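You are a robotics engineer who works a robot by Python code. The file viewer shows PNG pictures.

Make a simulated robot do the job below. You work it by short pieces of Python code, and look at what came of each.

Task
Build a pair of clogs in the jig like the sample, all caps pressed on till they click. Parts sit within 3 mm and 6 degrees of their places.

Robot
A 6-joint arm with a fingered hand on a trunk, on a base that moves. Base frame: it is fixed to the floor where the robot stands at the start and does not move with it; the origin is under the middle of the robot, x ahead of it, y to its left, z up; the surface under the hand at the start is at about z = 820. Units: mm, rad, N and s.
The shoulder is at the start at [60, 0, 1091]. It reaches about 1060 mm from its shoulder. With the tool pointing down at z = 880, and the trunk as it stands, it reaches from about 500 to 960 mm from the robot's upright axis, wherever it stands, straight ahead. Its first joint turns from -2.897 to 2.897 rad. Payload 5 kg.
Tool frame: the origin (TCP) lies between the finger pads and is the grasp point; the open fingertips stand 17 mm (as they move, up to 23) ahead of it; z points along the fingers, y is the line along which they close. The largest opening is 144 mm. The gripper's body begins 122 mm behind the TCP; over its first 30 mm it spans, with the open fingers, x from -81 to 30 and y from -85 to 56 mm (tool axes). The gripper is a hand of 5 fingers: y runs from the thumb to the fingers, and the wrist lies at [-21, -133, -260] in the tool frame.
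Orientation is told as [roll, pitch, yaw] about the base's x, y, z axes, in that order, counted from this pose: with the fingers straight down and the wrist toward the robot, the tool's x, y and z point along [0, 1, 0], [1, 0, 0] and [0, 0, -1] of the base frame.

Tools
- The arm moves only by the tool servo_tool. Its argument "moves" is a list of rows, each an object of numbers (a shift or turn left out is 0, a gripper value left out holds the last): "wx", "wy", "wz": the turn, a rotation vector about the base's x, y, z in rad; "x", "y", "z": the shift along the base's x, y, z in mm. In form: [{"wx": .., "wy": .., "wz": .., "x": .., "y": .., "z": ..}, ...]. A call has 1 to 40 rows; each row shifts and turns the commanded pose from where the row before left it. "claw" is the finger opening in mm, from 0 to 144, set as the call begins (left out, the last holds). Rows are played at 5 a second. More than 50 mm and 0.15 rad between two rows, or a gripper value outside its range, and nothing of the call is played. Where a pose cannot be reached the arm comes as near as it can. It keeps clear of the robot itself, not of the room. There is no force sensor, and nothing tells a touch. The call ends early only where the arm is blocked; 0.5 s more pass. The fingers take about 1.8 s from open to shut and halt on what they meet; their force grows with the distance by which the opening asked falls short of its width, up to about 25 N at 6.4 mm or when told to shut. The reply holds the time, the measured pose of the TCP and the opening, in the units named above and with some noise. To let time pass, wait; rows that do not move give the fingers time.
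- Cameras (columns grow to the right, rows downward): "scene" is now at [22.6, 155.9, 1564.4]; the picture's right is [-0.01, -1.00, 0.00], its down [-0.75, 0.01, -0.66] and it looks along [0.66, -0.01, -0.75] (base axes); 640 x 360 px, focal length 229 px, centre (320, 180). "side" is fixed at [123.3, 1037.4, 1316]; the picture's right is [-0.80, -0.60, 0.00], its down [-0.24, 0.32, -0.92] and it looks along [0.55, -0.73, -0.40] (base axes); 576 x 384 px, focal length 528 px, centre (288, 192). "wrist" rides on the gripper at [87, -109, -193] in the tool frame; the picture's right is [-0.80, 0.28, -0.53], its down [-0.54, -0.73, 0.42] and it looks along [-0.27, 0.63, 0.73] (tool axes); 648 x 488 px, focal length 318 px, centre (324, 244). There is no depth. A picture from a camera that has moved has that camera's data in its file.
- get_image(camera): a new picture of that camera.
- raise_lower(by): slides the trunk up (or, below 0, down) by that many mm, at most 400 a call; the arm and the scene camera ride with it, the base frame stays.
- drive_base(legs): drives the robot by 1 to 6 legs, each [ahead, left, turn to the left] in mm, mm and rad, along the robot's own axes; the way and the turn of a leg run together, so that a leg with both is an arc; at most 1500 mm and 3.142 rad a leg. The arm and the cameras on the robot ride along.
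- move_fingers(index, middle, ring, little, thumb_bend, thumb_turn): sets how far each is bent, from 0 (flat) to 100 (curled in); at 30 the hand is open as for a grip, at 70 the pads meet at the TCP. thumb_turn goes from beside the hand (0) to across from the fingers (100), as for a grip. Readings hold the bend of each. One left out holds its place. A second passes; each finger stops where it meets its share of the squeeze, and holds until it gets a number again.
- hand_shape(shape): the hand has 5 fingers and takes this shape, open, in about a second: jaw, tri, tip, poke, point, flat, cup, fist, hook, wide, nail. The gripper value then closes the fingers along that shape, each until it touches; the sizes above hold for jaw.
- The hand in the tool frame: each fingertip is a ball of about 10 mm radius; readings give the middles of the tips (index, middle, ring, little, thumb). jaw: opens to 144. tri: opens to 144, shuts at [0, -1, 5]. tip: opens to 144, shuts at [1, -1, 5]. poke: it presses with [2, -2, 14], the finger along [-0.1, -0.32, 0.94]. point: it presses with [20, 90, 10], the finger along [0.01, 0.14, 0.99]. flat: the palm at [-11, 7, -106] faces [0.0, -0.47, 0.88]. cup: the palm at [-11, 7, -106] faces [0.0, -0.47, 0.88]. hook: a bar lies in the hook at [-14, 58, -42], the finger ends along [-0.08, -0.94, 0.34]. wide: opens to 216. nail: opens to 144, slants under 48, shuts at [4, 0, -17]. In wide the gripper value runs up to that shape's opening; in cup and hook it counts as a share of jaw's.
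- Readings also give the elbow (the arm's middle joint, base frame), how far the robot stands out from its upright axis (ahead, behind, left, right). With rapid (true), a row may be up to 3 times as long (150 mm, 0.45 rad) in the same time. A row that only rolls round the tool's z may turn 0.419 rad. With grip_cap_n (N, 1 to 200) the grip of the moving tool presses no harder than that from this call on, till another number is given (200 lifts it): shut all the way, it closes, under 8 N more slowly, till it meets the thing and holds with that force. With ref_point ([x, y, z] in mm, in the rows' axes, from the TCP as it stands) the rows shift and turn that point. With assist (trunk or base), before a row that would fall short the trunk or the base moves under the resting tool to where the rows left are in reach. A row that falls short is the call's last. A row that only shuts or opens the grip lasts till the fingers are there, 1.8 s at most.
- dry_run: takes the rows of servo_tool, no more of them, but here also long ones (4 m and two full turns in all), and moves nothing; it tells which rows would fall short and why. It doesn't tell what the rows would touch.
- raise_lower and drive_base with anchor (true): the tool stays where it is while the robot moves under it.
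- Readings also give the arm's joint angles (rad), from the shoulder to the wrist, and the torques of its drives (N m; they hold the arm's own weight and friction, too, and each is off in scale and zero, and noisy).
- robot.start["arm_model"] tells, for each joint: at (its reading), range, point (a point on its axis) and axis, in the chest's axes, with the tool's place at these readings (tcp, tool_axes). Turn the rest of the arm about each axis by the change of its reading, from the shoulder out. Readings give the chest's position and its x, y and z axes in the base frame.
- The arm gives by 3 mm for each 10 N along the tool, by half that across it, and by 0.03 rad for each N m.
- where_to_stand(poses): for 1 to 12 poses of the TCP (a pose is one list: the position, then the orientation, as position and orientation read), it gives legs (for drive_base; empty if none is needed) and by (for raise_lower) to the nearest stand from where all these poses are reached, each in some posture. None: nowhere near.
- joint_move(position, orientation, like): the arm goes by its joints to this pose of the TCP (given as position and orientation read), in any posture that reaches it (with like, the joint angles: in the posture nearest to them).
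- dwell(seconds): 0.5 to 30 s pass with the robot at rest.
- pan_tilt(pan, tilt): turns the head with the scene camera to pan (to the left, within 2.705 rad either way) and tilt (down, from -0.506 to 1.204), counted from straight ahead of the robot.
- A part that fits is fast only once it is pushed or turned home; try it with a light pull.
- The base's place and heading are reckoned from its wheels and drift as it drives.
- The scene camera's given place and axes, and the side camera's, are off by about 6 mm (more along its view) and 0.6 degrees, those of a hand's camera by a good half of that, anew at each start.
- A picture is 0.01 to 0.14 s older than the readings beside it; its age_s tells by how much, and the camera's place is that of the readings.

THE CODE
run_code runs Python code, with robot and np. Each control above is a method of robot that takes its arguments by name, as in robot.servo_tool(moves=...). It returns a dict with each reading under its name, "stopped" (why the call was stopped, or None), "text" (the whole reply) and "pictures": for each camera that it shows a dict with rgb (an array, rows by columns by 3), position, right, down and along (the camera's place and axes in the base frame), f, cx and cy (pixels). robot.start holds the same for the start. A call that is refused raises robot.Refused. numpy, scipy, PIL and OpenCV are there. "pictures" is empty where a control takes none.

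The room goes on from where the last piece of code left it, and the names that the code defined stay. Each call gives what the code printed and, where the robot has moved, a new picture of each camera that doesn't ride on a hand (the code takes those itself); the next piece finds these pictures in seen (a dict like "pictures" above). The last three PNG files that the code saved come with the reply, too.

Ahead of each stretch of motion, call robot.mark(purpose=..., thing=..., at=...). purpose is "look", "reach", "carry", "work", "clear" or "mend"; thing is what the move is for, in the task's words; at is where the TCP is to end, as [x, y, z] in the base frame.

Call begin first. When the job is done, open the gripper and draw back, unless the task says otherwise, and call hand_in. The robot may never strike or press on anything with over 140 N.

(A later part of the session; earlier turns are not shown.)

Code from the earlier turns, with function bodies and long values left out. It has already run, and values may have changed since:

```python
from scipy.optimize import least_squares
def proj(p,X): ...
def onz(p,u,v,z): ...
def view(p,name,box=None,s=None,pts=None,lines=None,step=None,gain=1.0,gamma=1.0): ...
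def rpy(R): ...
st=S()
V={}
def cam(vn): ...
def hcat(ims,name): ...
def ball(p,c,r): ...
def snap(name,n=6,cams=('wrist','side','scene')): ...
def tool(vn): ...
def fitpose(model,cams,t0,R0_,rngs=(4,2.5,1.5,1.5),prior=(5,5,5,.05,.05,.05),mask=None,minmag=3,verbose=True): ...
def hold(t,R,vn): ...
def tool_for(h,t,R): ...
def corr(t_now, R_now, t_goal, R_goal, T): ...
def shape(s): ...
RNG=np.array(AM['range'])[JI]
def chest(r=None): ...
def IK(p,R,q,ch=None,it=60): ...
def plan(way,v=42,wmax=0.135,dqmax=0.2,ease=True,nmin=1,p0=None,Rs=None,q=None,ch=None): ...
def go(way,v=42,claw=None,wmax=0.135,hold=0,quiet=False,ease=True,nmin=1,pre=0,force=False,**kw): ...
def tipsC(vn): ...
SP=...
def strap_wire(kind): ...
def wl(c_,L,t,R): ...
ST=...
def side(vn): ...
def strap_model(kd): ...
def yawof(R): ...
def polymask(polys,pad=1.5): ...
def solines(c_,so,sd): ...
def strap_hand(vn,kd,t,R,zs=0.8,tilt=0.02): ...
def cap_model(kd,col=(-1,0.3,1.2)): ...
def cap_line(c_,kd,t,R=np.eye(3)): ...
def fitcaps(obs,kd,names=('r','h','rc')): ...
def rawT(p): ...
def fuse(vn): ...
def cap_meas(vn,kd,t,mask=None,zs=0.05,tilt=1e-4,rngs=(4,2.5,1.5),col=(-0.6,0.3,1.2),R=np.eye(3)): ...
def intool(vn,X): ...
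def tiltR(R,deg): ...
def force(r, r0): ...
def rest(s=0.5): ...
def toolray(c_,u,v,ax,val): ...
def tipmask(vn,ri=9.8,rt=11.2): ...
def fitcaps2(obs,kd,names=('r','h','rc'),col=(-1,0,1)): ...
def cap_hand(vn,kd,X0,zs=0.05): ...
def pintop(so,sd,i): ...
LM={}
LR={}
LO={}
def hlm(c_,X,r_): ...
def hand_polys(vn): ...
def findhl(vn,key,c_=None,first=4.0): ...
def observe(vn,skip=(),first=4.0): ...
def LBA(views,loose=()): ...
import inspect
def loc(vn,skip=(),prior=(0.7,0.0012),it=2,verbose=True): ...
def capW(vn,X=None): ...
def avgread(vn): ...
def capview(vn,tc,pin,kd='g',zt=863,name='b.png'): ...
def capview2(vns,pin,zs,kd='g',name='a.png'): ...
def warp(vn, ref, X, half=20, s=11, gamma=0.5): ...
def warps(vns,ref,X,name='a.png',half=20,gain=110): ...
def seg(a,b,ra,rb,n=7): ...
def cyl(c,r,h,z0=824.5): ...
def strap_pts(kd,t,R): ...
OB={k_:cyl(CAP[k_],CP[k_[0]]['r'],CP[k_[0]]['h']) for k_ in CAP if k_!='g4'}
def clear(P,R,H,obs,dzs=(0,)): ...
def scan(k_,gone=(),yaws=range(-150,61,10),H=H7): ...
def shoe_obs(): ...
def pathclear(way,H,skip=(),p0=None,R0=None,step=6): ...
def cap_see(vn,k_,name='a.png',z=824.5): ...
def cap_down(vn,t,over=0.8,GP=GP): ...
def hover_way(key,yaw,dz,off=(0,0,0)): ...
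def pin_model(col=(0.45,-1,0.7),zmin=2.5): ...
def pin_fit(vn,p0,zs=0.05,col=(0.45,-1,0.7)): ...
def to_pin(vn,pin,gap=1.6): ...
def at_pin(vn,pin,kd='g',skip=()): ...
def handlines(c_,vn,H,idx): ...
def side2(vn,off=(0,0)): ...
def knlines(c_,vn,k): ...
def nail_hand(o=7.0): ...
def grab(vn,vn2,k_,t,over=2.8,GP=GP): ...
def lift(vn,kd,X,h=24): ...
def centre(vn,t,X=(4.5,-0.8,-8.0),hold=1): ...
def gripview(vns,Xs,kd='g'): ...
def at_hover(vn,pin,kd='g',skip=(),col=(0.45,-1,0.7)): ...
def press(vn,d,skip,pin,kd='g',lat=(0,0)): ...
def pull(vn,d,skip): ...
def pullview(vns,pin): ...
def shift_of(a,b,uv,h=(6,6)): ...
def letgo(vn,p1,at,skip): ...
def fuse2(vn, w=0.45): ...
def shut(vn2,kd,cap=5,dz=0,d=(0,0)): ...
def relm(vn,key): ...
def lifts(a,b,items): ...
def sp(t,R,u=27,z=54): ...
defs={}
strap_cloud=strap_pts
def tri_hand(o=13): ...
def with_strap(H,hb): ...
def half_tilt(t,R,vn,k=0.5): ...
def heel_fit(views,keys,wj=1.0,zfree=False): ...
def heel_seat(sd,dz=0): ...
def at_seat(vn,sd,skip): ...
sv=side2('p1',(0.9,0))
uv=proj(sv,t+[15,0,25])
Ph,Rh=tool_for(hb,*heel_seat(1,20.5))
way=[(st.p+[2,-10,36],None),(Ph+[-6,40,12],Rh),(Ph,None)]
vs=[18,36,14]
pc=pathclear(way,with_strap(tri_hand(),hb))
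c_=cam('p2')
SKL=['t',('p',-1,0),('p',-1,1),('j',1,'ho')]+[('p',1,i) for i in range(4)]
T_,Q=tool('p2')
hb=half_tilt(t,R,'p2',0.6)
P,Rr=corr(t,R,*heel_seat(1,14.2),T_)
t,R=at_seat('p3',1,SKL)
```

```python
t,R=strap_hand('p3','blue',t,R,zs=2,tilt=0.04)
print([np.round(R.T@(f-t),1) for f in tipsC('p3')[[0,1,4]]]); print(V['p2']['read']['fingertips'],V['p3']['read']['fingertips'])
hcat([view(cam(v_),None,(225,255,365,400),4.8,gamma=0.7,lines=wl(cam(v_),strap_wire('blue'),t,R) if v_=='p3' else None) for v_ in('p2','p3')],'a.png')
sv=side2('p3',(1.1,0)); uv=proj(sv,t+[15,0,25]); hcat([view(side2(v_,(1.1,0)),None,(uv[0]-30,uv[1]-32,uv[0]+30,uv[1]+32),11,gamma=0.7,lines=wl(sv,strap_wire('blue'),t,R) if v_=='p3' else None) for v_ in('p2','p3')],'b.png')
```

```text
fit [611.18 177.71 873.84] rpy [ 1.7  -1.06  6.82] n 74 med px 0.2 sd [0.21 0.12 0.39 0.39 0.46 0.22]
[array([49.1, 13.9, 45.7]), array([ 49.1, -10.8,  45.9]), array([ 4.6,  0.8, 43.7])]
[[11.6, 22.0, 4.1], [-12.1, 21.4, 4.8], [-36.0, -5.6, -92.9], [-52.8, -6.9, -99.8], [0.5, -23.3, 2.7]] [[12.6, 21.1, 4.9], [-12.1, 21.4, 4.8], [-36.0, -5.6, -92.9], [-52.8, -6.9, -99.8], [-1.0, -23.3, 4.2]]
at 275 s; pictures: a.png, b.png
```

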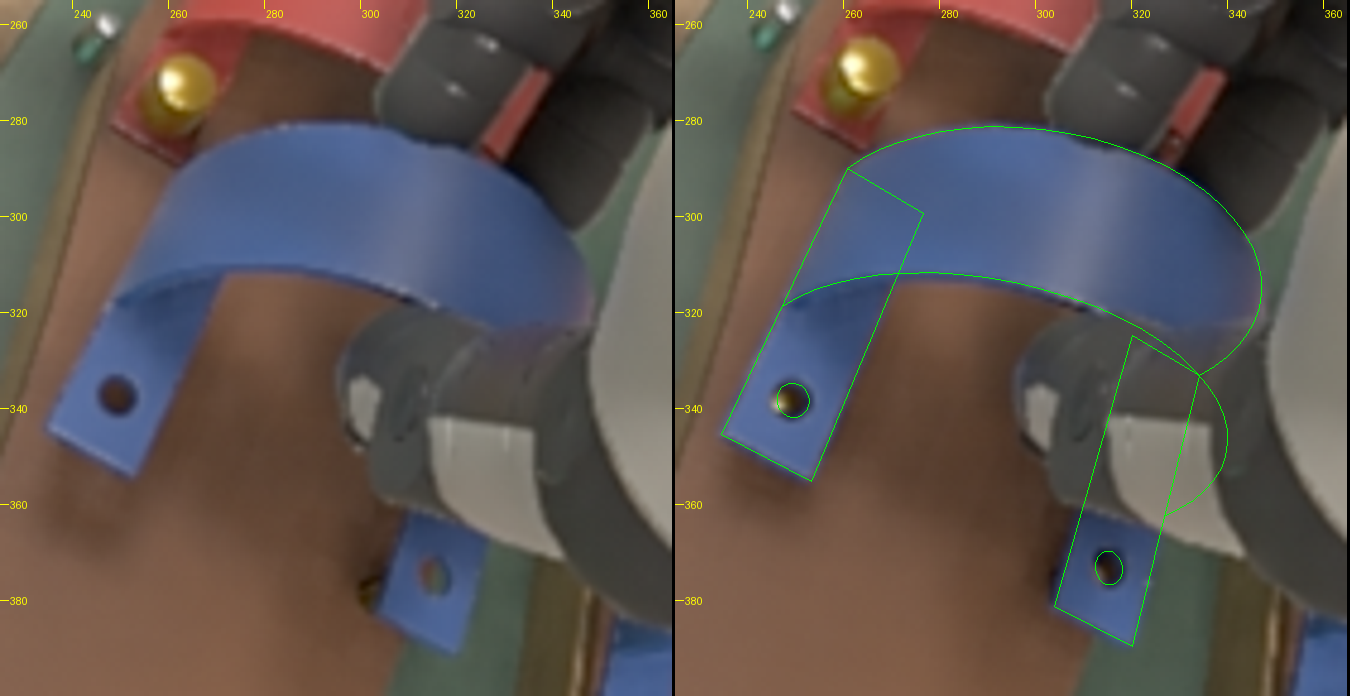

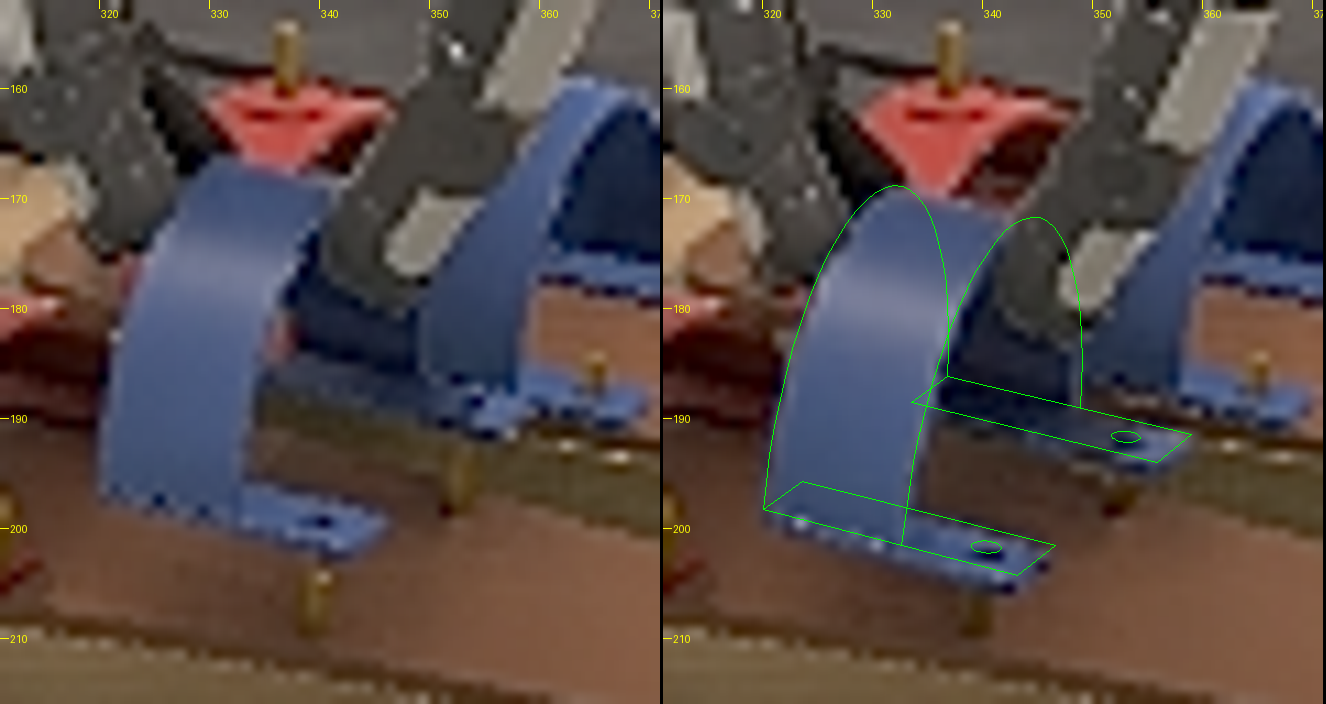

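```python
T_,Q=tool('p3'); hb=hold(t,R,'p3')
P,Rr=corr(t,R,*heel_seat(1,13.6),T_); print(P-st.p,np.degrees(rpy(Rr)))
go([(P,Rr)],v=4,hold=1,nmin=2)
t,R=at_seat('p4',1,SKL)
```

```text
[0.23 1.16 0.24] [-0.28 -3.62  4.05]
t 276.5 pos [638.8, 182.3, 926.0] rpy [-0.57 -3.78  4.01] err [ 1.6 -0.1  0.7] open 14.7 stopped None
loc p4 2 [-0.14  0.47 -0.15  0.02  0.01 -0.  ] rms 0.06 []
fit [611.39 179.42 875.07] rpy [-0.3  -0.18  6.58] n 16 med px 0.17 sd [0.26 0.22 0.46 0.43 0.56 0.3 ]
holes-pins [array([-0.2 ,  0.94,  1.99]), array([1.97, 1.15, 2.36])]
at 277 s; pictures: scene, side, a.png
```

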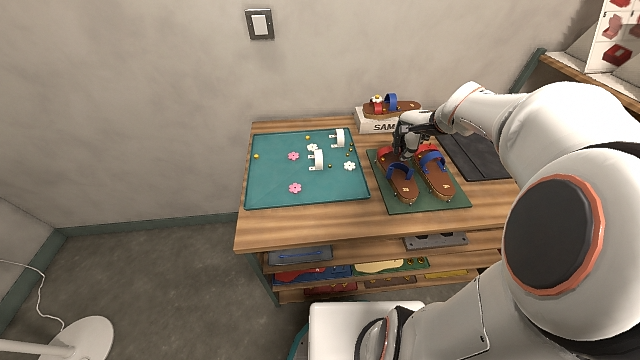

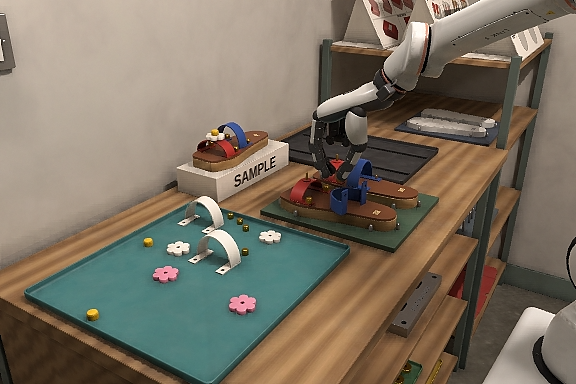

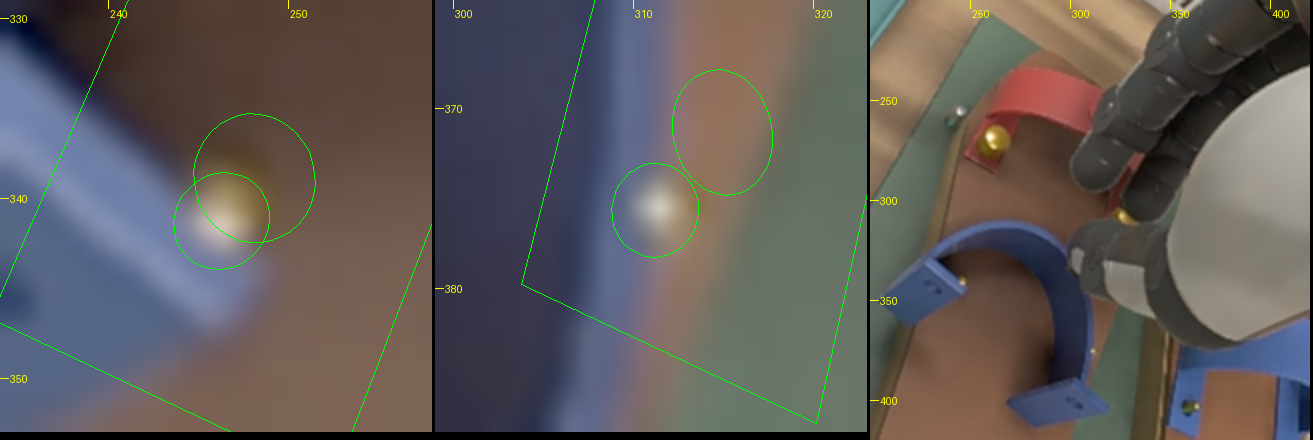

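```python
c_=cam('p4')
view(c_,'a.png',(160,200,440,470),4,gamma=0.7)
view(side('p4'),'b.png',(290,150,400,235),12,gamma=0.8)
sc=V['p4_scene']; view(sc,'c.png',(360,125,470,220),11,gamma=0.8)
print(V['p4']['read']['fingertips'],V['p4']['read']['opening'])
```

```text
[[12.1, 15.6, 5.5], [-12.4, 14.7, 5.0], [-34.5, -9.3, -79.9], [-51.2, -11.7, -88.3], [-1.4, -15.3, 3.2]] 14.7
at 277 s; pictures: a.png, b.png, c.png
```

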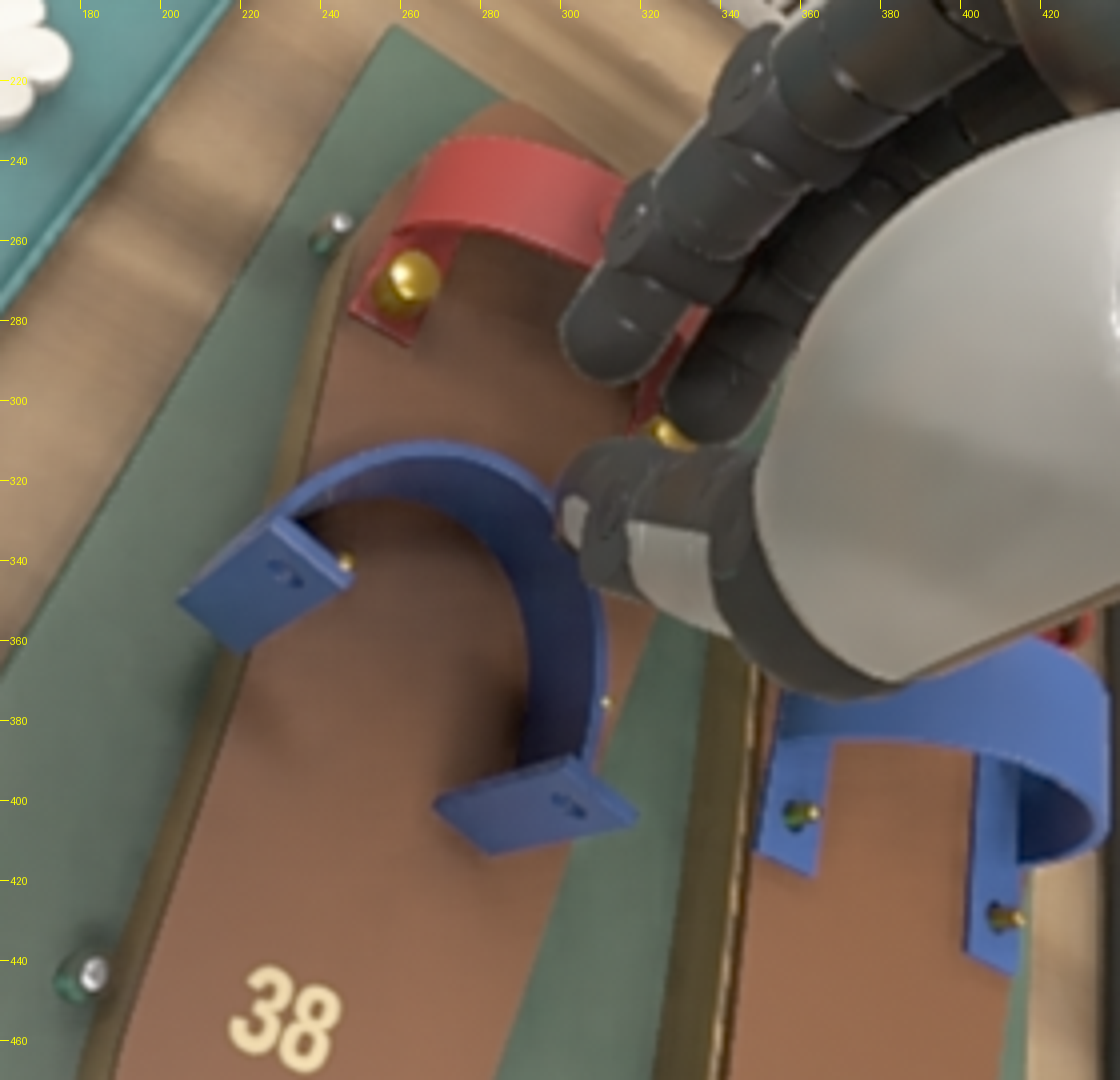

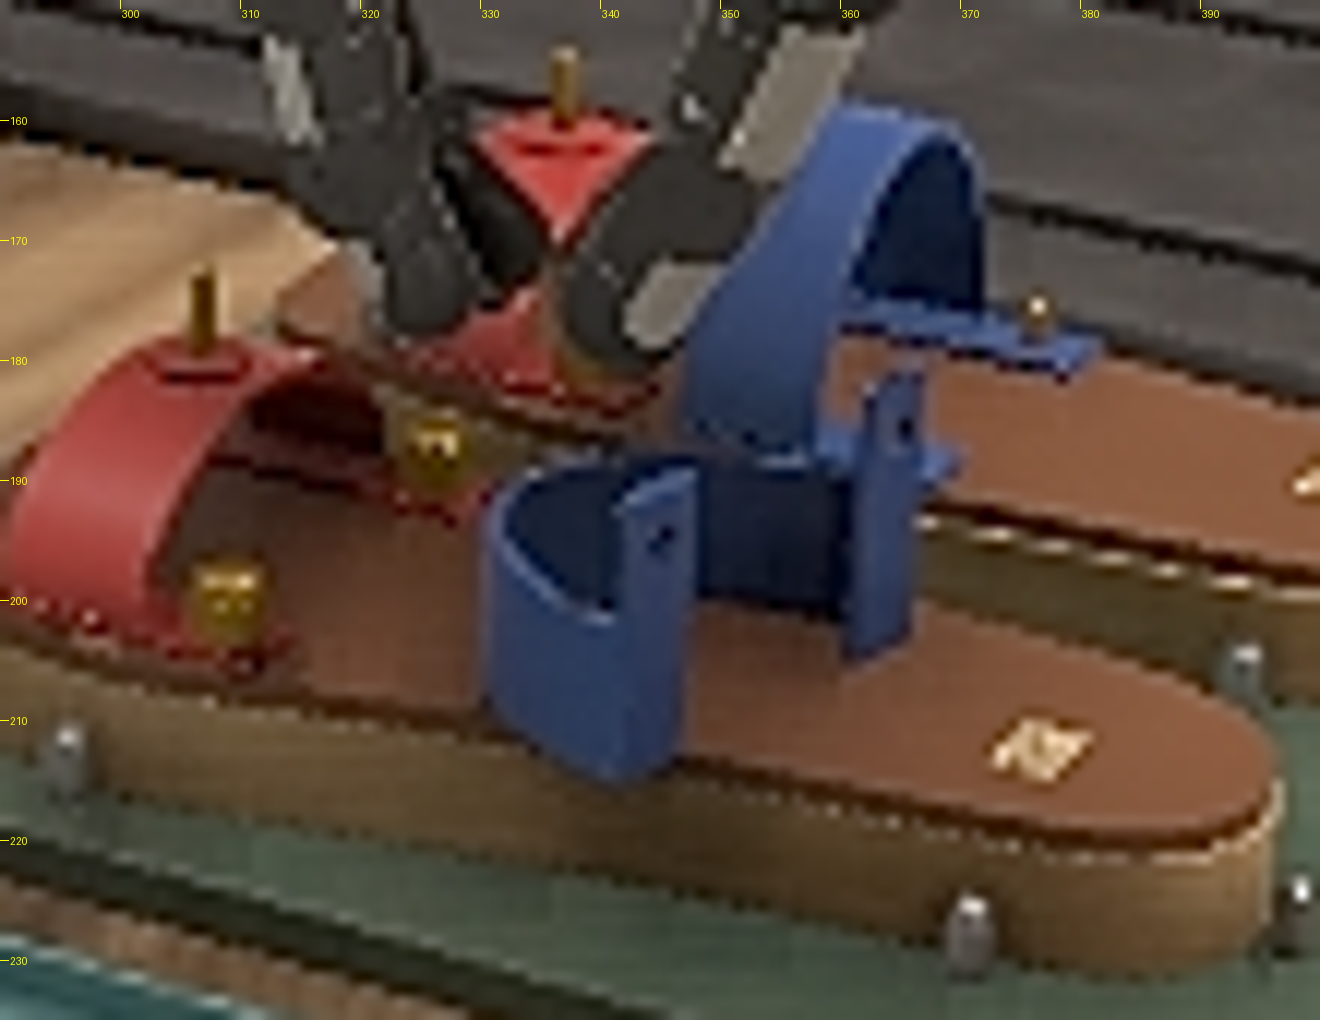

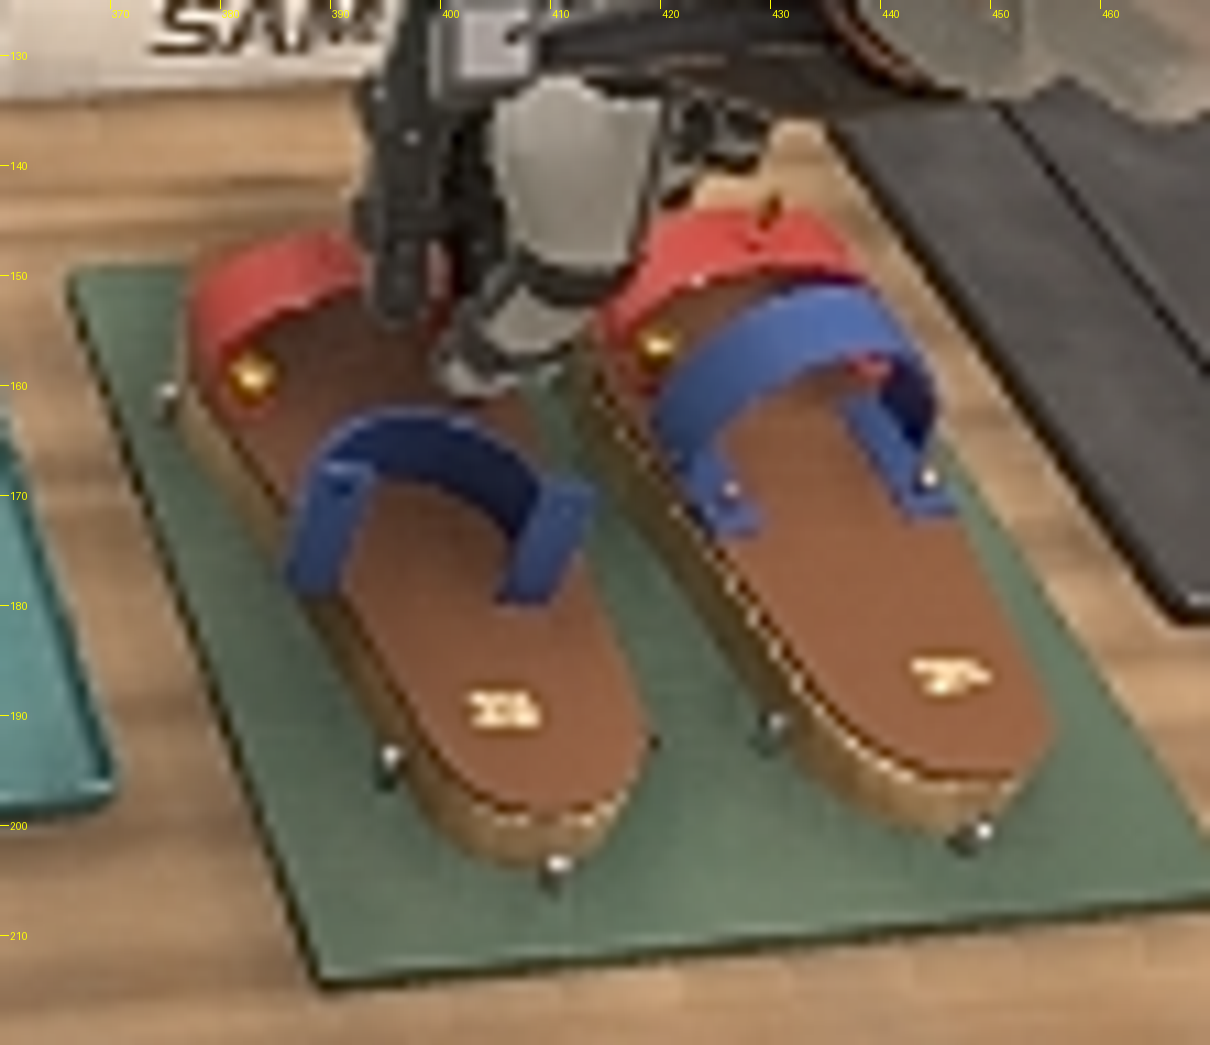

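```python
def lying(psi): p=np.radians(psi); return np.array([[0,0,-1],[-np.sin(p),np.cos(p),0],[np.cos(p),np.sin(p),0]]).T
loc('p4',skip=['t',('p',1,0),('p',1,1),('p',-1,0),('p',-1,1)]); print(list(LO['p4']))
c_=cam('p4')
a=onz(c_,228.5,328.5,913.1); b=onz(c_,319,404,913.1); print(a,b,np.linalg.norm(a-b))
psi=np.degrees(np.arctan2(b[0]-a[0],a[1]-b[1])); Rl=lying(psi); tl=np.r_[(a[:2]+b[:2])/2,903.1]; print(psi,tl)
tl,Rl=fitpose(strap_model('blue'),[c_],tl,Rl,mask=polymask(hand_polys('p4'),1),prior=(4,4,1.5,0.01,0.01,.08),rngs=(5,3,2,1.5),minmag=3)
print(Rl)
sv=side2('p4',(1.1,0))
hcat([view(c_,None,(190,290,340,430),4.6,gamma=0.7,lines=wl(c_,strap_wire('blue'),tl,Rl)),view(sv,None,(320,170,380,225),11.5,gamma=0.8,lines=wl(sv,strap_wire('blue'),tl,Rl))],'a.png')
for i in(2,3): print('pin in strap',Rl.T@(LM[('p',1,i)]-tl))
print(RNG)
```

```text
loc p4 4 [-0.04  0.45  0.21  0.02  0.01 -0.  ] rms 0.22 []
[('p', 1, 2), ('p', 1, 3), ('j', 1, 'fo'), ('j', 1, 'ho')]
[590.9 232.9 913.1] [580.85 155.13 913.1 ] 78.42327768383979
-7.362050114458659 [585.88 194.02 903.1 ]
fit [584.64 194.52 907.06] rpy [-82.55  86.96 -90.49] n 23 med px 0.18 sd [0.28 0.2  0.73 0.35 0.28 0.24]
[[-0.    0.14  0.99]
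 [-0.05  0.99 -0.14]
 [-1.   -0.05  0.01]]
pin in strap [35.29 20.02 20.83]
pin in strap [ 38.63 -40.99  34.37]
[[-2.86  2.86]
 [-1.47  2.06]
 [ 0.03  2.57]
 [-2.86  2.86]
 [-2.86  2.86]
 [-3.    3.  ]]
at 277 s; pictures: a.png
```

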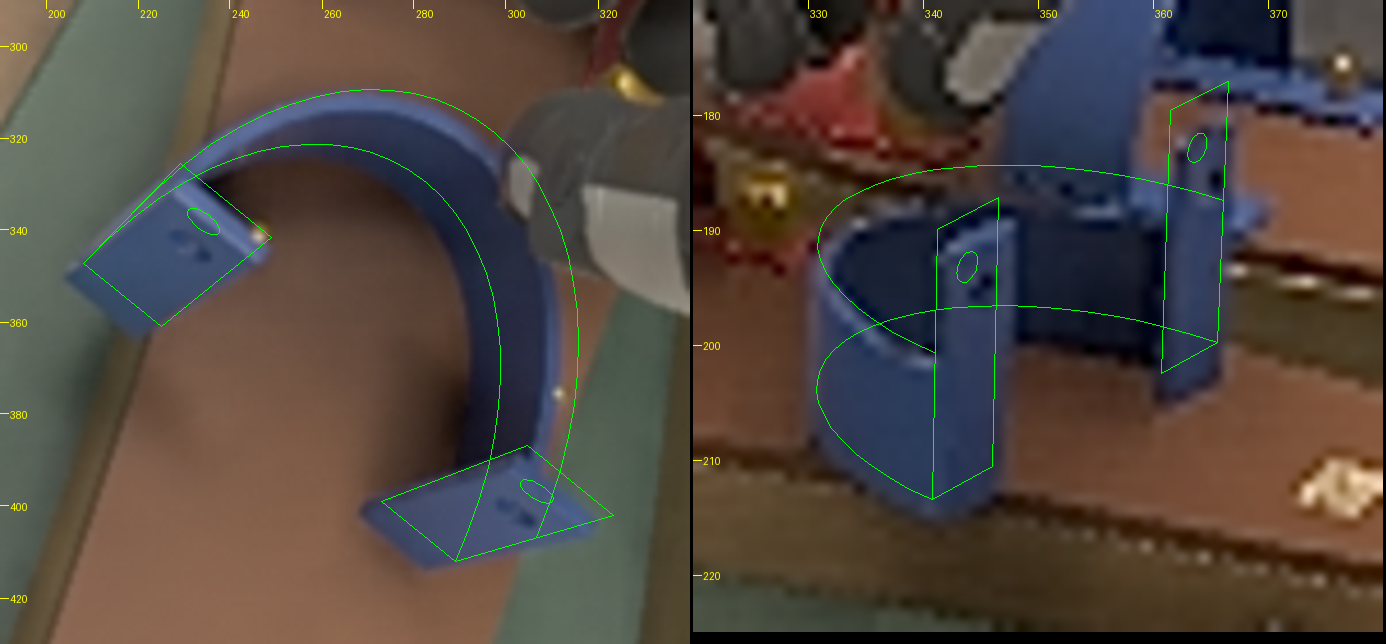

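```python
Pb_=SP['blue']; A_,vi_,u1_=Pb_['a'],Pb_['vi'],Pb_['u1']
pts=[([-10,A_,1.9],(228.5,328.6)),([-10,vi_,1.9],(248.3,344.3)),([-10,vi_,0],(246.3,347.3)),([u1_,A_,0],(204,350.3)),([u1_,vi_,0],(220.3,363.6)),
     ([-10,-vi_,1.9],(303,388.5)),([-10,-A_,1.9],(319.7,403.5)),([u1_,-vi_,0],(267.8,401)),([u1_,-A_,0],(282.5,413.8))]
Xs=np.array([p[0] for p in pts],float);Us=np.array([p[1] for p in pts])
s=least_squares(lambda x:np.r_[(proj(c_,Xs@lying(x[3]).T+x[:3])-Us).ravel()/0.5,(x[2]-903.1)/0.7],[585,194,903,-7]); print(s.x,np.round(s.fun*.5,1))
tl,Rl=s.x[:3],lying(s.x[3]); psi=s.x[3]
hcat([view(c_,None,(190,290,340,430),4.6,gamma=0.7,lines=wl(c_,strap_wire('blue'),tl,Rl)),view(sv,None,(320,170,380,225),11.5,gamma=0.8,lines=wl(sv,strap_wire('blue'),tl,Rl))],'a.png')
for i in(2,3): print('pin in strap',Rl.T@(LM[('p',1,i)]-tl))
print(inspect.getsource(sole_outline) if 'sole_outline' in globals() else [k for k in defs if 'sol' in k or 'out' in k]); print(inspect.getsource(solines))
```

```text
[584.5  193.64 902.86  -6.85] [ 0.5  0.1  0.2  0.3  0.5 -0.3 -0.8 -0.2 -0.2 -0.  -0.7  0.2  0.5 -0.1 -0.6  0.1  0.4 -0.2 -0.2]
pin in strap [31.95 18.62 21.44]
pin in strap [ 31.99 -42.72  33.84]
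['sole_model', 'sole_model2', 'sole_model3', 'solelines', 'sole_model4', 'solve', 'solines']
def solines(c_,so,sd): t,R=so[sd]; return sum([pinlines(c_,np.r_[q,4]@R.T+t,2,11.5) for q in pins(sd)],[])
at 277 s; pictures: a.png
```

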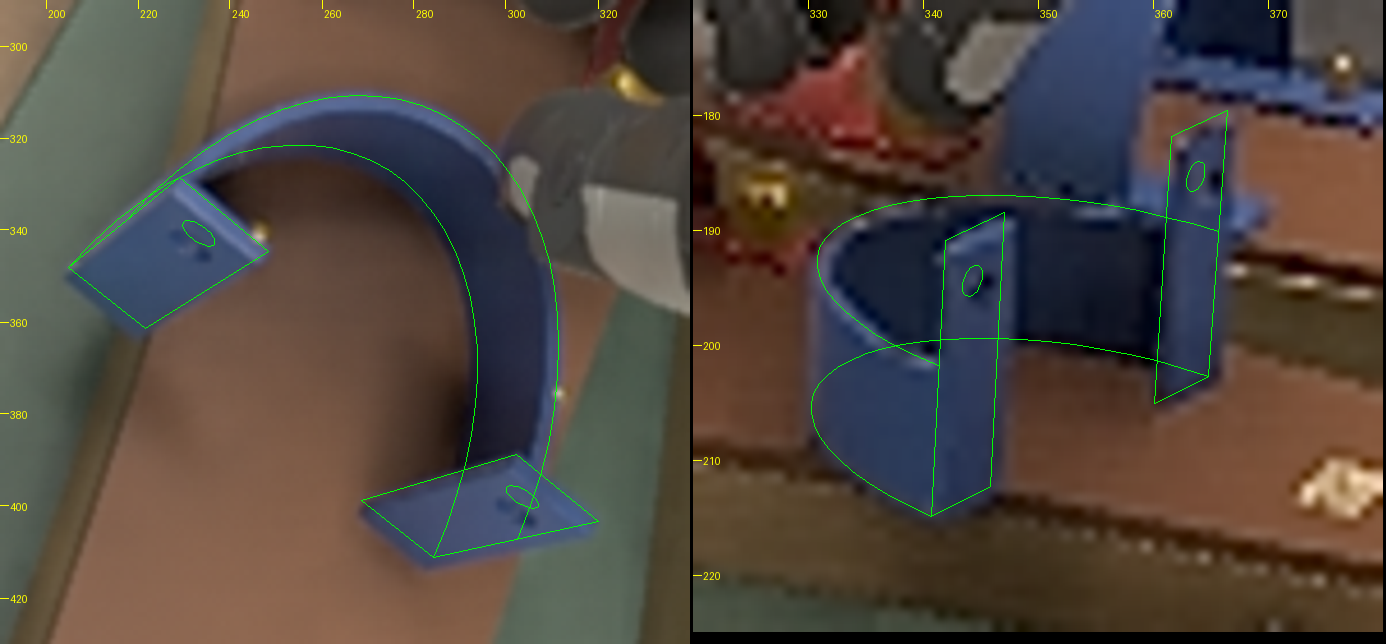

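```python
def Rin(al): a=np.radians(al); return np.array([[np.sin(a),0,np.cos(a)],[0,-1,0],[np.cos(a),0,-np.sin(a)]]).T
def tip_hand(o):
    S=seg([1,-10-o,4],[0,-22-o*.8,-28],11,13)+seg([0,-22-o*.8,-28],[0,-48-o*.2,-75],13,17)
    S+=seg([4,10+o,5],[7,26+o*.85,-25],10,12)+seg([7,26+o*.85,-25],[11,62,-95],12,15)
    for x,dz in((-13,0),(-36,-12),(-55,-23)): S+=seg([x,45,-43+dz],[x,0,-40+dz],12,12)+seg([x,45,-43+dz],[x,62,-95+dz],12,14)
    S+=seg([0,-45,-105],[-50,-30,-130],32,30)+seg([5,20,-125],[-55,20,-135],28,28)+seg([-20,-30,-160],[-21,-133,-260],50,55)+seg([87,-109,-193],[20,-125,-240],28,25)
    return np.array([s[0] for s in S]),np.array([s[1] for s in S])
# the shoes' tops as obstacles
def sole_cloud(sd):
    t,R=heel_seat(sd); P=[]
    for u in np.arange(-105,140,5.):
        w=np.interp(u,[-110,-95,-70,0,65,110,140],[8,28,35,40,47,42,25]); c=np.interp(u,[0,63,140],[0,7.5*sd,9*sd])
        P+=[[u,c+v,1] for v in np.linspace(-w,w,int(w/2.5)+1)]
    return np.array(P)@R.T+t
OB['sole1']=sole_cloud(1);OB['sole-1']=sole_cloud(-1); OB['lying']=strap_cloud('blue',tl,Rl)
for sd in(1,-1):
    for i in(2,3): OB['pin%d%d'%(sd,i)]=cyl(LM[('p',sd,i)],2,11,862)
GC=np.array([23,0,14.])
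c0=chest(st.last)
for al in(45,50,55,60):
    Rp=Rl@Rin(al); Pp=tl+Rl@GC-Rp@[2.5,0,4.5]; ts,Rs=heel_seat(1,1); Rq=Rs@Rin(al); Pq=ts+Rs@GC-Rq@[2.5,0,4.5]
    print(al,'pick',clear(Pp,Rp,tip_hand(47),{k_:v_ for k_,v_ in OB.items() if k_!='lying'}),clear(Pp,Rp,tip_hand(38),{k_:v_ for k_,v_ in OB.items() if k_!='lying'}),clear(Pp,Rp,tip_hand(47),{'l':OB['lying']}),'place',clear(Pq,Rq,tip_hand(47),{k_:v_ for k_,v_ in OB.items() if k_!='lying'}))
    for dz in(0,-80):
        ch=(c0[0]+[0,0,dz],c0[1])
        i1=plan([(st.p+[0,0,60],None),(Pp+[10,0,70],Rp),(Pp,None)],ch=ch)[3]; i2=plan([(Pp+[0,0,40],None),(Pq+[0,0,40],Rq),(Pq,None)],p0=Pp,Rs=Rp,q=i1['q'],ch=ch)[3]; print('   ',dz,i1,i2)
```

```text
45 pick (np.float64(6.78380216242806), 'sole1') (np.float64(6.468644179167612), 'sole1') (np.float64(7.915995494900862), 'l') place (np.float64(6.797775089420529), 'sole1')
    0 {'n': 35, 'err': np.float64(792.58), 'q6': np.float64(0.62), 'marg': np.float64(0.0), 'q': array([ 0.1 ,  1.54,  0.33, -2.86,  2.86, -2.9 ])} {'n': 26, 'err': np.float64(1007.19), 'q6': np.float64(0.67), 'marg': np.float64(0.0), 'q': array([ 0.  , -0.14,  2.52, -1.86,  0.68, -3.  ])}
    -80 {'n': 34, 'err': np.float64(773.84), 'q6': np.float64(0.83), 'marg': np.float64(0.0), 'q': array([ 0.09,  1.6 ,  0.03, -2.86,  2.86, -3.  ])} {'n': 27, 'err': np.float64(1033.52), 'q6': np.float64(0.68), 'marg': np.float64(0.0), 'q': array([ 0.02, -0.32,  2.46, -1.49,  0.68, -3.  ])}
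50 pick (np.float64(6.736494840294899), 'sole1') (np.float64(5.731779307181798), 'pin13') (np.float64(7.920487412092918), 'l') place (np.float64(6.90285782304726), 'sole1')
    0 {'n': 36, 'err': np.float64(785.2), 'q6': np.float64(0.62), 'marg': np.float64(0.0), 'q': array([ 0.09,  1.73,  0.03, -2.86,  2.86, -3.  ])} {'n': 27, 'err': np.float64(1031.09), 'q6': np.float64(0.68), 'marg': np.float64(0.0), 'q': array([ 0.01, -0.14,  2.48, -1.66,  0.68, -3.  ])}
    -80 {'n': 33, 'err': np.float64(750.31), 'q6': np.float64(0.83), 'marg': np.float64(0.0), 'q': array([ 0.08,  1.46,  0.33, -2.86,  2.86, -2.9 ])} {'n': 15, 'err': np.float64(1015.99), 'q6': np.float64(2.86), 'marg': np.float64(0.0), 'q': array([ 0.24,  0.9 ,  0.33, -2.86,  2.86, -2.93])}
55 pick (np.float64(6.701474088806638), 'sole1') (np.float64(5.0222447084477135), 'pin13') (np.float64(7.926507438115976), 'l') place (np.float64(7.009522958398012), 'sole1')
    0 {'n': 35, 'err': np.float64(768.98), 'q6': np.float64(0.62), 'marg': np.float64(0.0), 'q': array([ 0.09,  1.76,  0.03, -2.86,  2.86, -3.  ])} {'n': 27, 'err': np.float64(1031.94), 'q6': np.float64(0.71), 'marg': np.float64(0.0), 'q': array([ 0.02, -0.14,  2.43, -1.49,  0.71, -3.  ])}
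    -80 {'n': 34, 'err': np.float64(742.67), 'q6': np.float64(0.83), 'marg': np.float64(0.0), 'q': array([ 0.07,  1.65,  0.03, -2.86,  2.86, -3.  ])} {'n': 15, 'err': np.float64(1020.37), 'q6': np.float64(2.86), 'marg': np.float64(0.0), 'q': array([ 0.22,  1.09,  0.03, -2.86,  2.86, -3.  ])}
60 pick (np.float64(6.679084471807805), 'sole1') (np.float64(4.2115984609328265), 'pin13') (np.float64(7.934008324853565), 'l') place (np.float64(7.116937981706965), 'sole1')
    0 {'n': 35, 'err': np.float64(745.66), 'q6': np.float64(0.62), 'marg': np.float64(0.0), 'q': array([ 0.08,  1.62,  0.33, -2.86,  2.86, -2.9 ])} {'n': 15, 'err': np.float64(1010.56), 'q6': np.float64(2.86), 'marg': np.float64(0.0), 'q': array([ 0.21,  1.05,  0.33, -2.86,  2.86, -2.93])}
    -80 {'n': 33, 'err': np.float64(727.46), 'q6': np.float64(0.83), 'marg': np.float64(0.0), 'q': array([ 0.06,  1.67,  0.03, -2.86,  2.86, -3.  ])} {'n': 15, 'err': np.float64(1000.69), 'q6': np.float64(2.86), 'marg': np.float64(0.0), 'q': array([ 0.21,  1.11,  0.03, -2.86,  2.86, -3.  ])}
at 277 s; pictures: none, as the robot has not moved
```

```python
Ru=Rl@Rin(0)
for dz in(130,0,-80):
    ch=(c0[0]+[0,0,dz],c0[1]); q=plan([(st.p+[0,0,60],None),(np.array([605,190,960.]),Ru)],ch=(c0[0]+[0,0,min(dz,0)],c0[1]))[3]['q']; q,e=IK(np.array([605,190,960.]),Ru,q,ch); q0=q.copy(); print(dz,'upright',q,e)
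    for sg in(1,-1):
        q=q0.copy()
        for al in range(0,66,5):
            Rp=Rl@Rin(sg*al); Pp=np.array([600 if sg>0 else 632,190 if sg>0 else 180,885.]); q,e=IK(Pp,Rp,q,ch)
            if al%15==0 or al==50: print('   ',sg*al,q,round(e,2))
```

```text
130 upright [-0.06  0.25  1.94 -1.09  1.4   1.69] 0.000527034175922177
    0 [-0.06  0.36  2.   -1.09  1.24  1.88] 0.0
    15 [-0.04  0.52  1.77 -1.07  1.53  1.5 ] 0.01
    30 [-0.02  0.7   1.52 -1.16  1.86  1.15] 0.0
    45 [-0.01  0.91  1.25 -1.37  2.24  0.74] 0.01
    50 [-0.01  0.98  1.16 -1.48  2.39  0.57] 0.0
    60 [-0.    1.14  0.96 -1.85  2.79  0.1 ] 0.0
    0 [-0.04  0.43  1.89 -1.09  1.26  1.83] 0.0
    -15 [-0.06  0.32  2.12 -1.24  1.01  2.28] 0.0
    -30 [-0.09  0.26  2.31 -1.59  0.88  2.86] 0.0
    -45 [-0.11  0.29  2.46 -2.06  0.96  3.  ] 136.56
    -50 [-0.11  0.32  2.5  -2.21  1.03  3.  ] 186.46
    -60 [-0.1   0.41  2.56 -2.48  1.25  3.  ] 263.66
0 upright [-0.06  0.12  1.77 -1.17  1.71  1.38] 4.461084299979598e-06
    0 [-0.06  0.17  1.9  -1.11  1.53  1.57] 0.0
    15 [-0.04  0.35  1.66 -1.17  1.83  1.22] 0.0
    30 [-0.02  0.54  1.43 -1.34  2.17  0.85] 0.01
    45 [-0.01  0.75  1.19 -1.67  2.59  0.35] 0.0
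    50 [-0.01  0.82  1.11 -1.87  2.81  0.1 ] 0.0
    60 [ 0.08  1.78  0.04 -2.86  2.86 -3.  ] 752.29
    0 [-0.04  0.25  1.79 -1.12  1.53  1.53] 0.0
    -15 [-0.06  0.1   2.02 -1.15  1.25  1.91] 0.01
    -30 [-0.09 -0.01  2.24 -1.32  1.04  2.36] 0.0
    -45 [-0.12 -0.06  2.42 -1.67  0.95  2.92] 0.0
    -50 [-0.13 -0.05  2.47 -1.82  0.96  3.  ] 33.07
    -60 [-0.14 -0.02  2.57 -2.12  1.05  3.  ] 142.11
-80 upright [-0.06  0.09  1.6  -1.26  1.92  1.16] 5.320951288968976e-06
    0 [-0.06  0.1   1.77 -1.17  1.72  1.37] 0.0
    15 [-0.04  0.29  1.54 -1.28  2.04  1.01] 0.0
    30 [-0.02  0.49  1.31 -1.52  2.41  0.59] 0.0
    45 [ 0.06  1.41  0.33 -2.86  2.86 -2.9 ] 759.92
    50 [ 0.08  1.46  0.33 -2.86  2.86 -2.9 ] 749.28
    60 [ 0.07  1.51  0.33 -2.86  2.86 -2.91] 719.36
    0 [-0.04  0.19  1.67 -1.17  1.73  1.34] 0.0
    -15 [-0.06  0.02  1.91 -1.15  1.43  1.7 ] 0.01
    -30 [-0.09 -0.12  2.13 -1.24  1.18  2.1 ] 0.0
    -45 [-0.12 -0.21  2.33 -1.49  1.02  2.59] 0.0
    -50 [-0.13 -0.22  2.39 -1.61  1.    2.77] 0.0
    -60 [-0.15 -0.21  2.5  -1.89  1.01  3.  ] 42.89
at 277 s; pictures: none, as the robot has not moved
```

```python
AL=46; Rp=Rl@Rin(AL); Pp=tl+Rl@GC-Rp@[2.5,0,4.5]; print(Pp)
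way=[(st.p+[0,0,25],None),(np.array([622,188,972.]),Ru),(Pp+[8,0,66],Rp)]; vs=[20,42,42]
pc=pathclear(way,tri_hand(5)); rows,_,_,info=plan(way,vs); print(pc,info,clear(way[-1][0],Rp,tip_hand(72),OB))
full=plan(way+[(Pp,None)],vs+[20])[0]; print(len(full),robot.dry_run(moves=full)['text'][:400])
assert min(a[0] for a in pc)>5
robot.mark(purpose='mend',thing='blue strap',at=Pp.tolist())
go(way,v=vs,grip_cap_n=25)
shape('tip')
snap('q0'); SKM=['t',('p',1,0),('p',1,1),('p',-1,0),('p',-1,1)]; loc('q0',skip=SKM); print(list(LO['q0']),tool('q0')[0],st.p)
c_=cam('q0'); view(c_,'a.png',None,2,gamma=0.8,lines=wl(c_,strap_wire('blue'),tl,Rl),pts=[proj(c_,hlm(c_,LM[k_],LR[k_])) for k_ in LM])
```

```text
[599.89 191.79 884.79]
[(np.float64(21.4), 'lying'), (np.float64(40.8), 'lying'), (np.float64(27.9), 'lying')] {'n': 41, 'err': np.float64(773.75), 'q6': np.float64(0.58), 'marg': np.float64(0.0), 'q': array([ 0.08,  1.62,  0.03, -2.86,  2.86, -3.  ])} (np.float64(46.18381034961377), 'lying')
Traceback (most recent call last):
  File "code169", line 4, in <module>
    full=plan(way+[(Pp,None)],vs+[20])[0]; print(len(full),robot.dry_run(moves=full)['text'][:400])
                                                           ~~~~~~~~~~~~~^^^^^^^^^^^^
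Refused: the rows must be a list of 1 to 40 entries
at 277 s; pictures: none, as the robot has not moved
```

```python
way=[(st.p+[0,0,25],None),(np.array([622,188,965.]),Ru),(Pp+[4,0,56],Rl@Rin(36))]; vs=[20,42,42]
pc=pathclear(way,tri_hand(5)); rows,_,_,info=plan(way,vs); print(pc,info,clear(way[-1][0],way[-1][1],tip_hand(72),OB))
full,_,_,i2=plan(way+[(Pp,Rp)],vs+[20]); print(len(full),i2,robot.dry_run(moves=full)['text'][:400])
assert min(a[0] for a in pc)>5 and robot.dry_run(moves=full)['text'].startswith('every row')
robot.mark(purpose='mend',thing='blue strap',at=Pp.tolist())
go(way,v=vs,grip_cap_n=25)
shape('tip')
snap('q0'); SKM=['t',('p',1,0),('p',1,1),('p',-1,0),('p',-1,1)]; loc('q0',skip=SKM); print(list(LO['q0']),tool('q0')[0],st.p,st.last['joint angles'])
c_=cam('q0'); view(c_,'a.png',None,2,gamma=0.8,lines=wl(c_,strap_wire('blue'),tl,Rl),pts=[proj(c_,hlm(c_,LM[k_],LR[k_])) for k_ in LM])
```

```text
[(np.float64(21.4), 'lying'), (np.float64(40.8), 'lying'), (np.float64(19.0), 'lying')] {'n': 23, 'err': np.float64(0.0), 'q6': np.float64(0.58), 'marg': np.float64(0.34), 'q': array([-0.02,  0.6 ,  1.24, -1.61,  2.52,  0.46])} (np.float64(40.53226423354508), 'lying')
26 {'n': 26, 'err': np.float64(0.0), 'q6': np.float64(0.58), 'marg': np.float64(0.23), 'q': array([-0.01,  0.76,  1.18, -1.7 ,  2.63,  0.31])} every row is in reach
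fingertips at the last pose, as now bent (base frame): [[602.0, 177.0, 871.0], [587.0, 179.0, 889.0], [634.0, 199.0, 964.0], [629.0, 200.0, 982.0], [599.0, 208.0, 881.0]]
t 281.7 pos [605.0, 192.8, 940.2] rpy [-36.1   -0.17 -96.89] err [ 1.1  1.  -0.6] open 6.6 stopped None
tip 137.6 [[0.5, 80.7, 4.3], [-11.9, -4.6, -66.4], [-34.6, -10.1, -78.9], [-51.2, -11.7, -88.3], [0.2, -82.0, 3.0]] [30.0, 93.0, 95.0, 96.0, 33.0, 97.0]
loc q0 6 [ 0.57  0.48  0.49  0.01 -0.    0.05] rms 0.2 []
[('p', 1, 3), ('j', 1, 'fo'), ('p', -1, 2), ('j', -1, 'toe'), ('j', -1, 'fi'), ('j', -1, 'hi')] [602.96 192.7  940.49] [603.89 191.79 940.79] [-0.019, 0.593, 0.0, 1.244, -1.607, 2.519, 0.461]
at 284 s; pictures: scene, side, a.png
```

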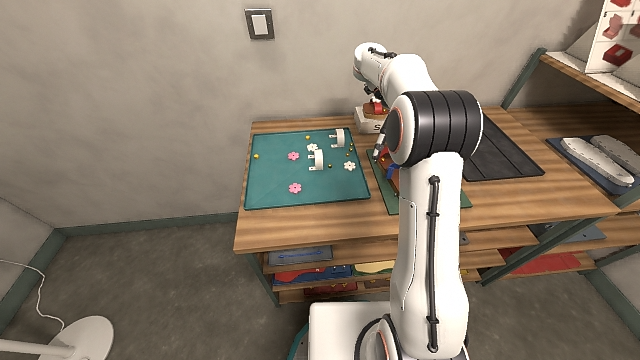

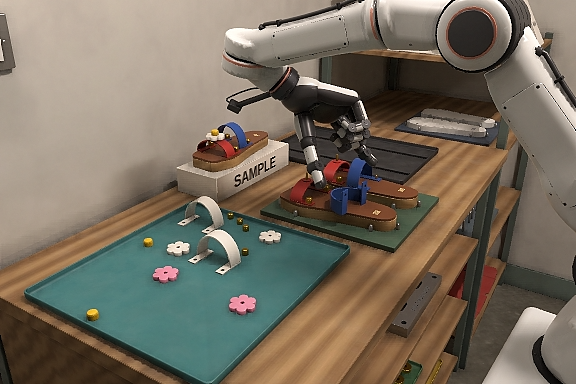

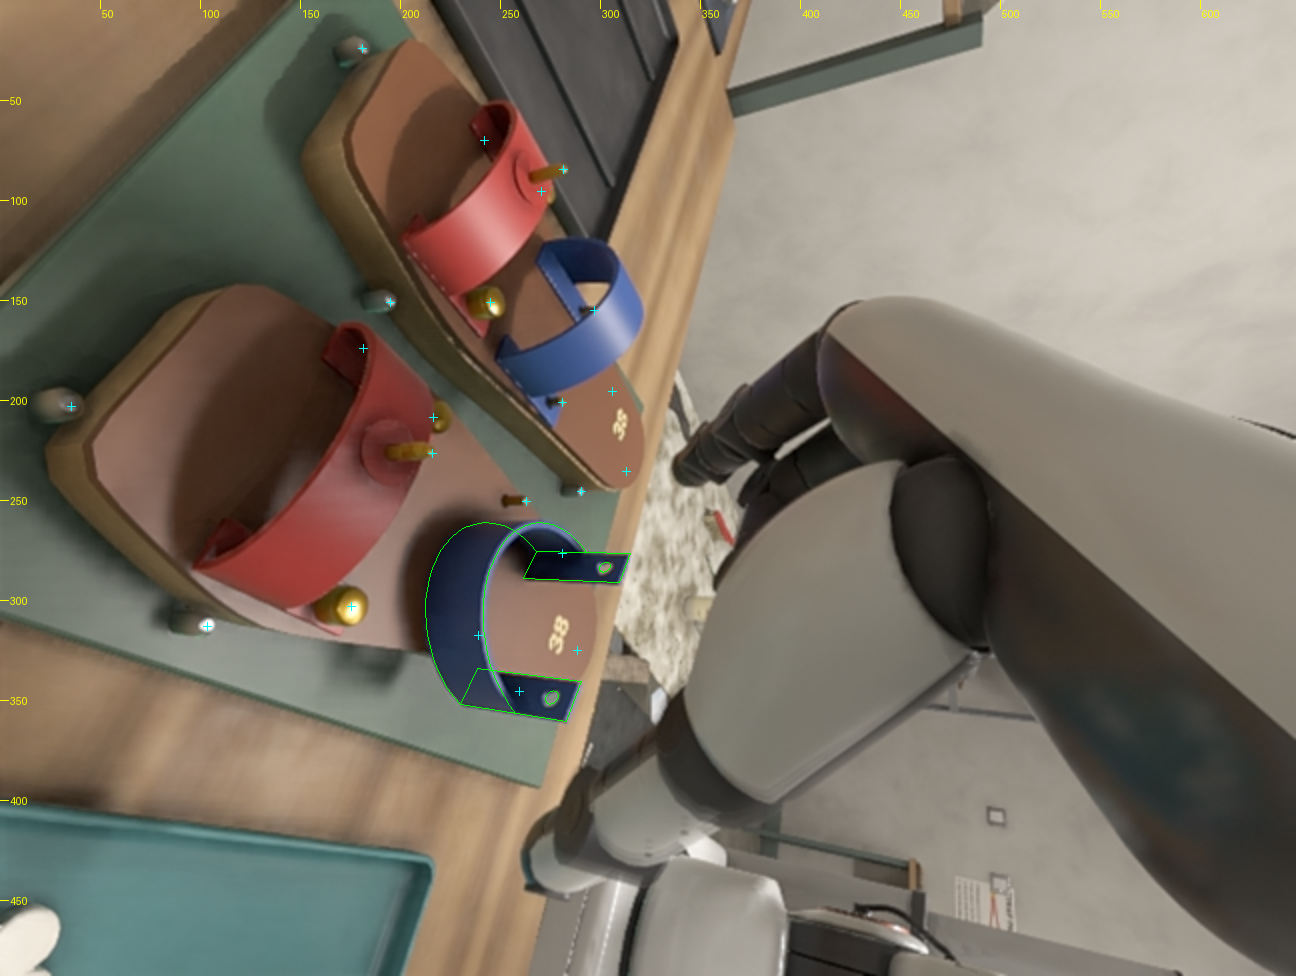

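```python
PAD=np.array([0.5,-0.5,4.2]); Pp=tl+Rl@GC-Rp@PAD
dP=tool('q0')[0]-st.p
go([(Pp-dP+[0,0,22],Rl@Rin(43)),(Pp-dP,Rp)],v=[8,7],claw=96,hold=1)
snap('q1'); loc('q1',skip=SKM); print(list(LO['q1']),tool('q1')[0],st.p,st.last['joint angles'])
print([np.round(Rl.T@(f-tl),1) for f in tipsC('q1')[[0,4]]])
c_=cam('q1'); f=tipsC('q1'); view(c_,'a.png',(200,170,460,430),4,gamma=0.7,lines=wl(c_,strap_wire('blue'),tl,Rl)+[ball(c_,f[0],10),ball(c_,f[4],11)])
view(side('q1'),'b.png',(290,150,400,235),10,gamma=0.8)
```

```text
t 288.4 pos [602.9, 189.4, 882.3] rpy [-46.18   0.11 -97.  ] err [ 1.  -0.8 -1.1] open 97.2 stopped None
loc q1 4 [0.16 0.74 0.58 0.03 0.02 0.08] rms 0.33 []
[('p', 1, 3), ('j', 1, 'fo'), ('j', -1, 'fi'), ('j', -1, 'hi')] [601.62 191.11 882.77] [601.92 190.24 883.44] [-0.009, 0.77, 0.0, 1.168, -1.705, 2.635, 0.302]
[array([ 24. , -58.5,  12.5]), array([23.4, 59.6, 14.5])]
at 288 s; pictures: scene, side, a.png, b.png
```

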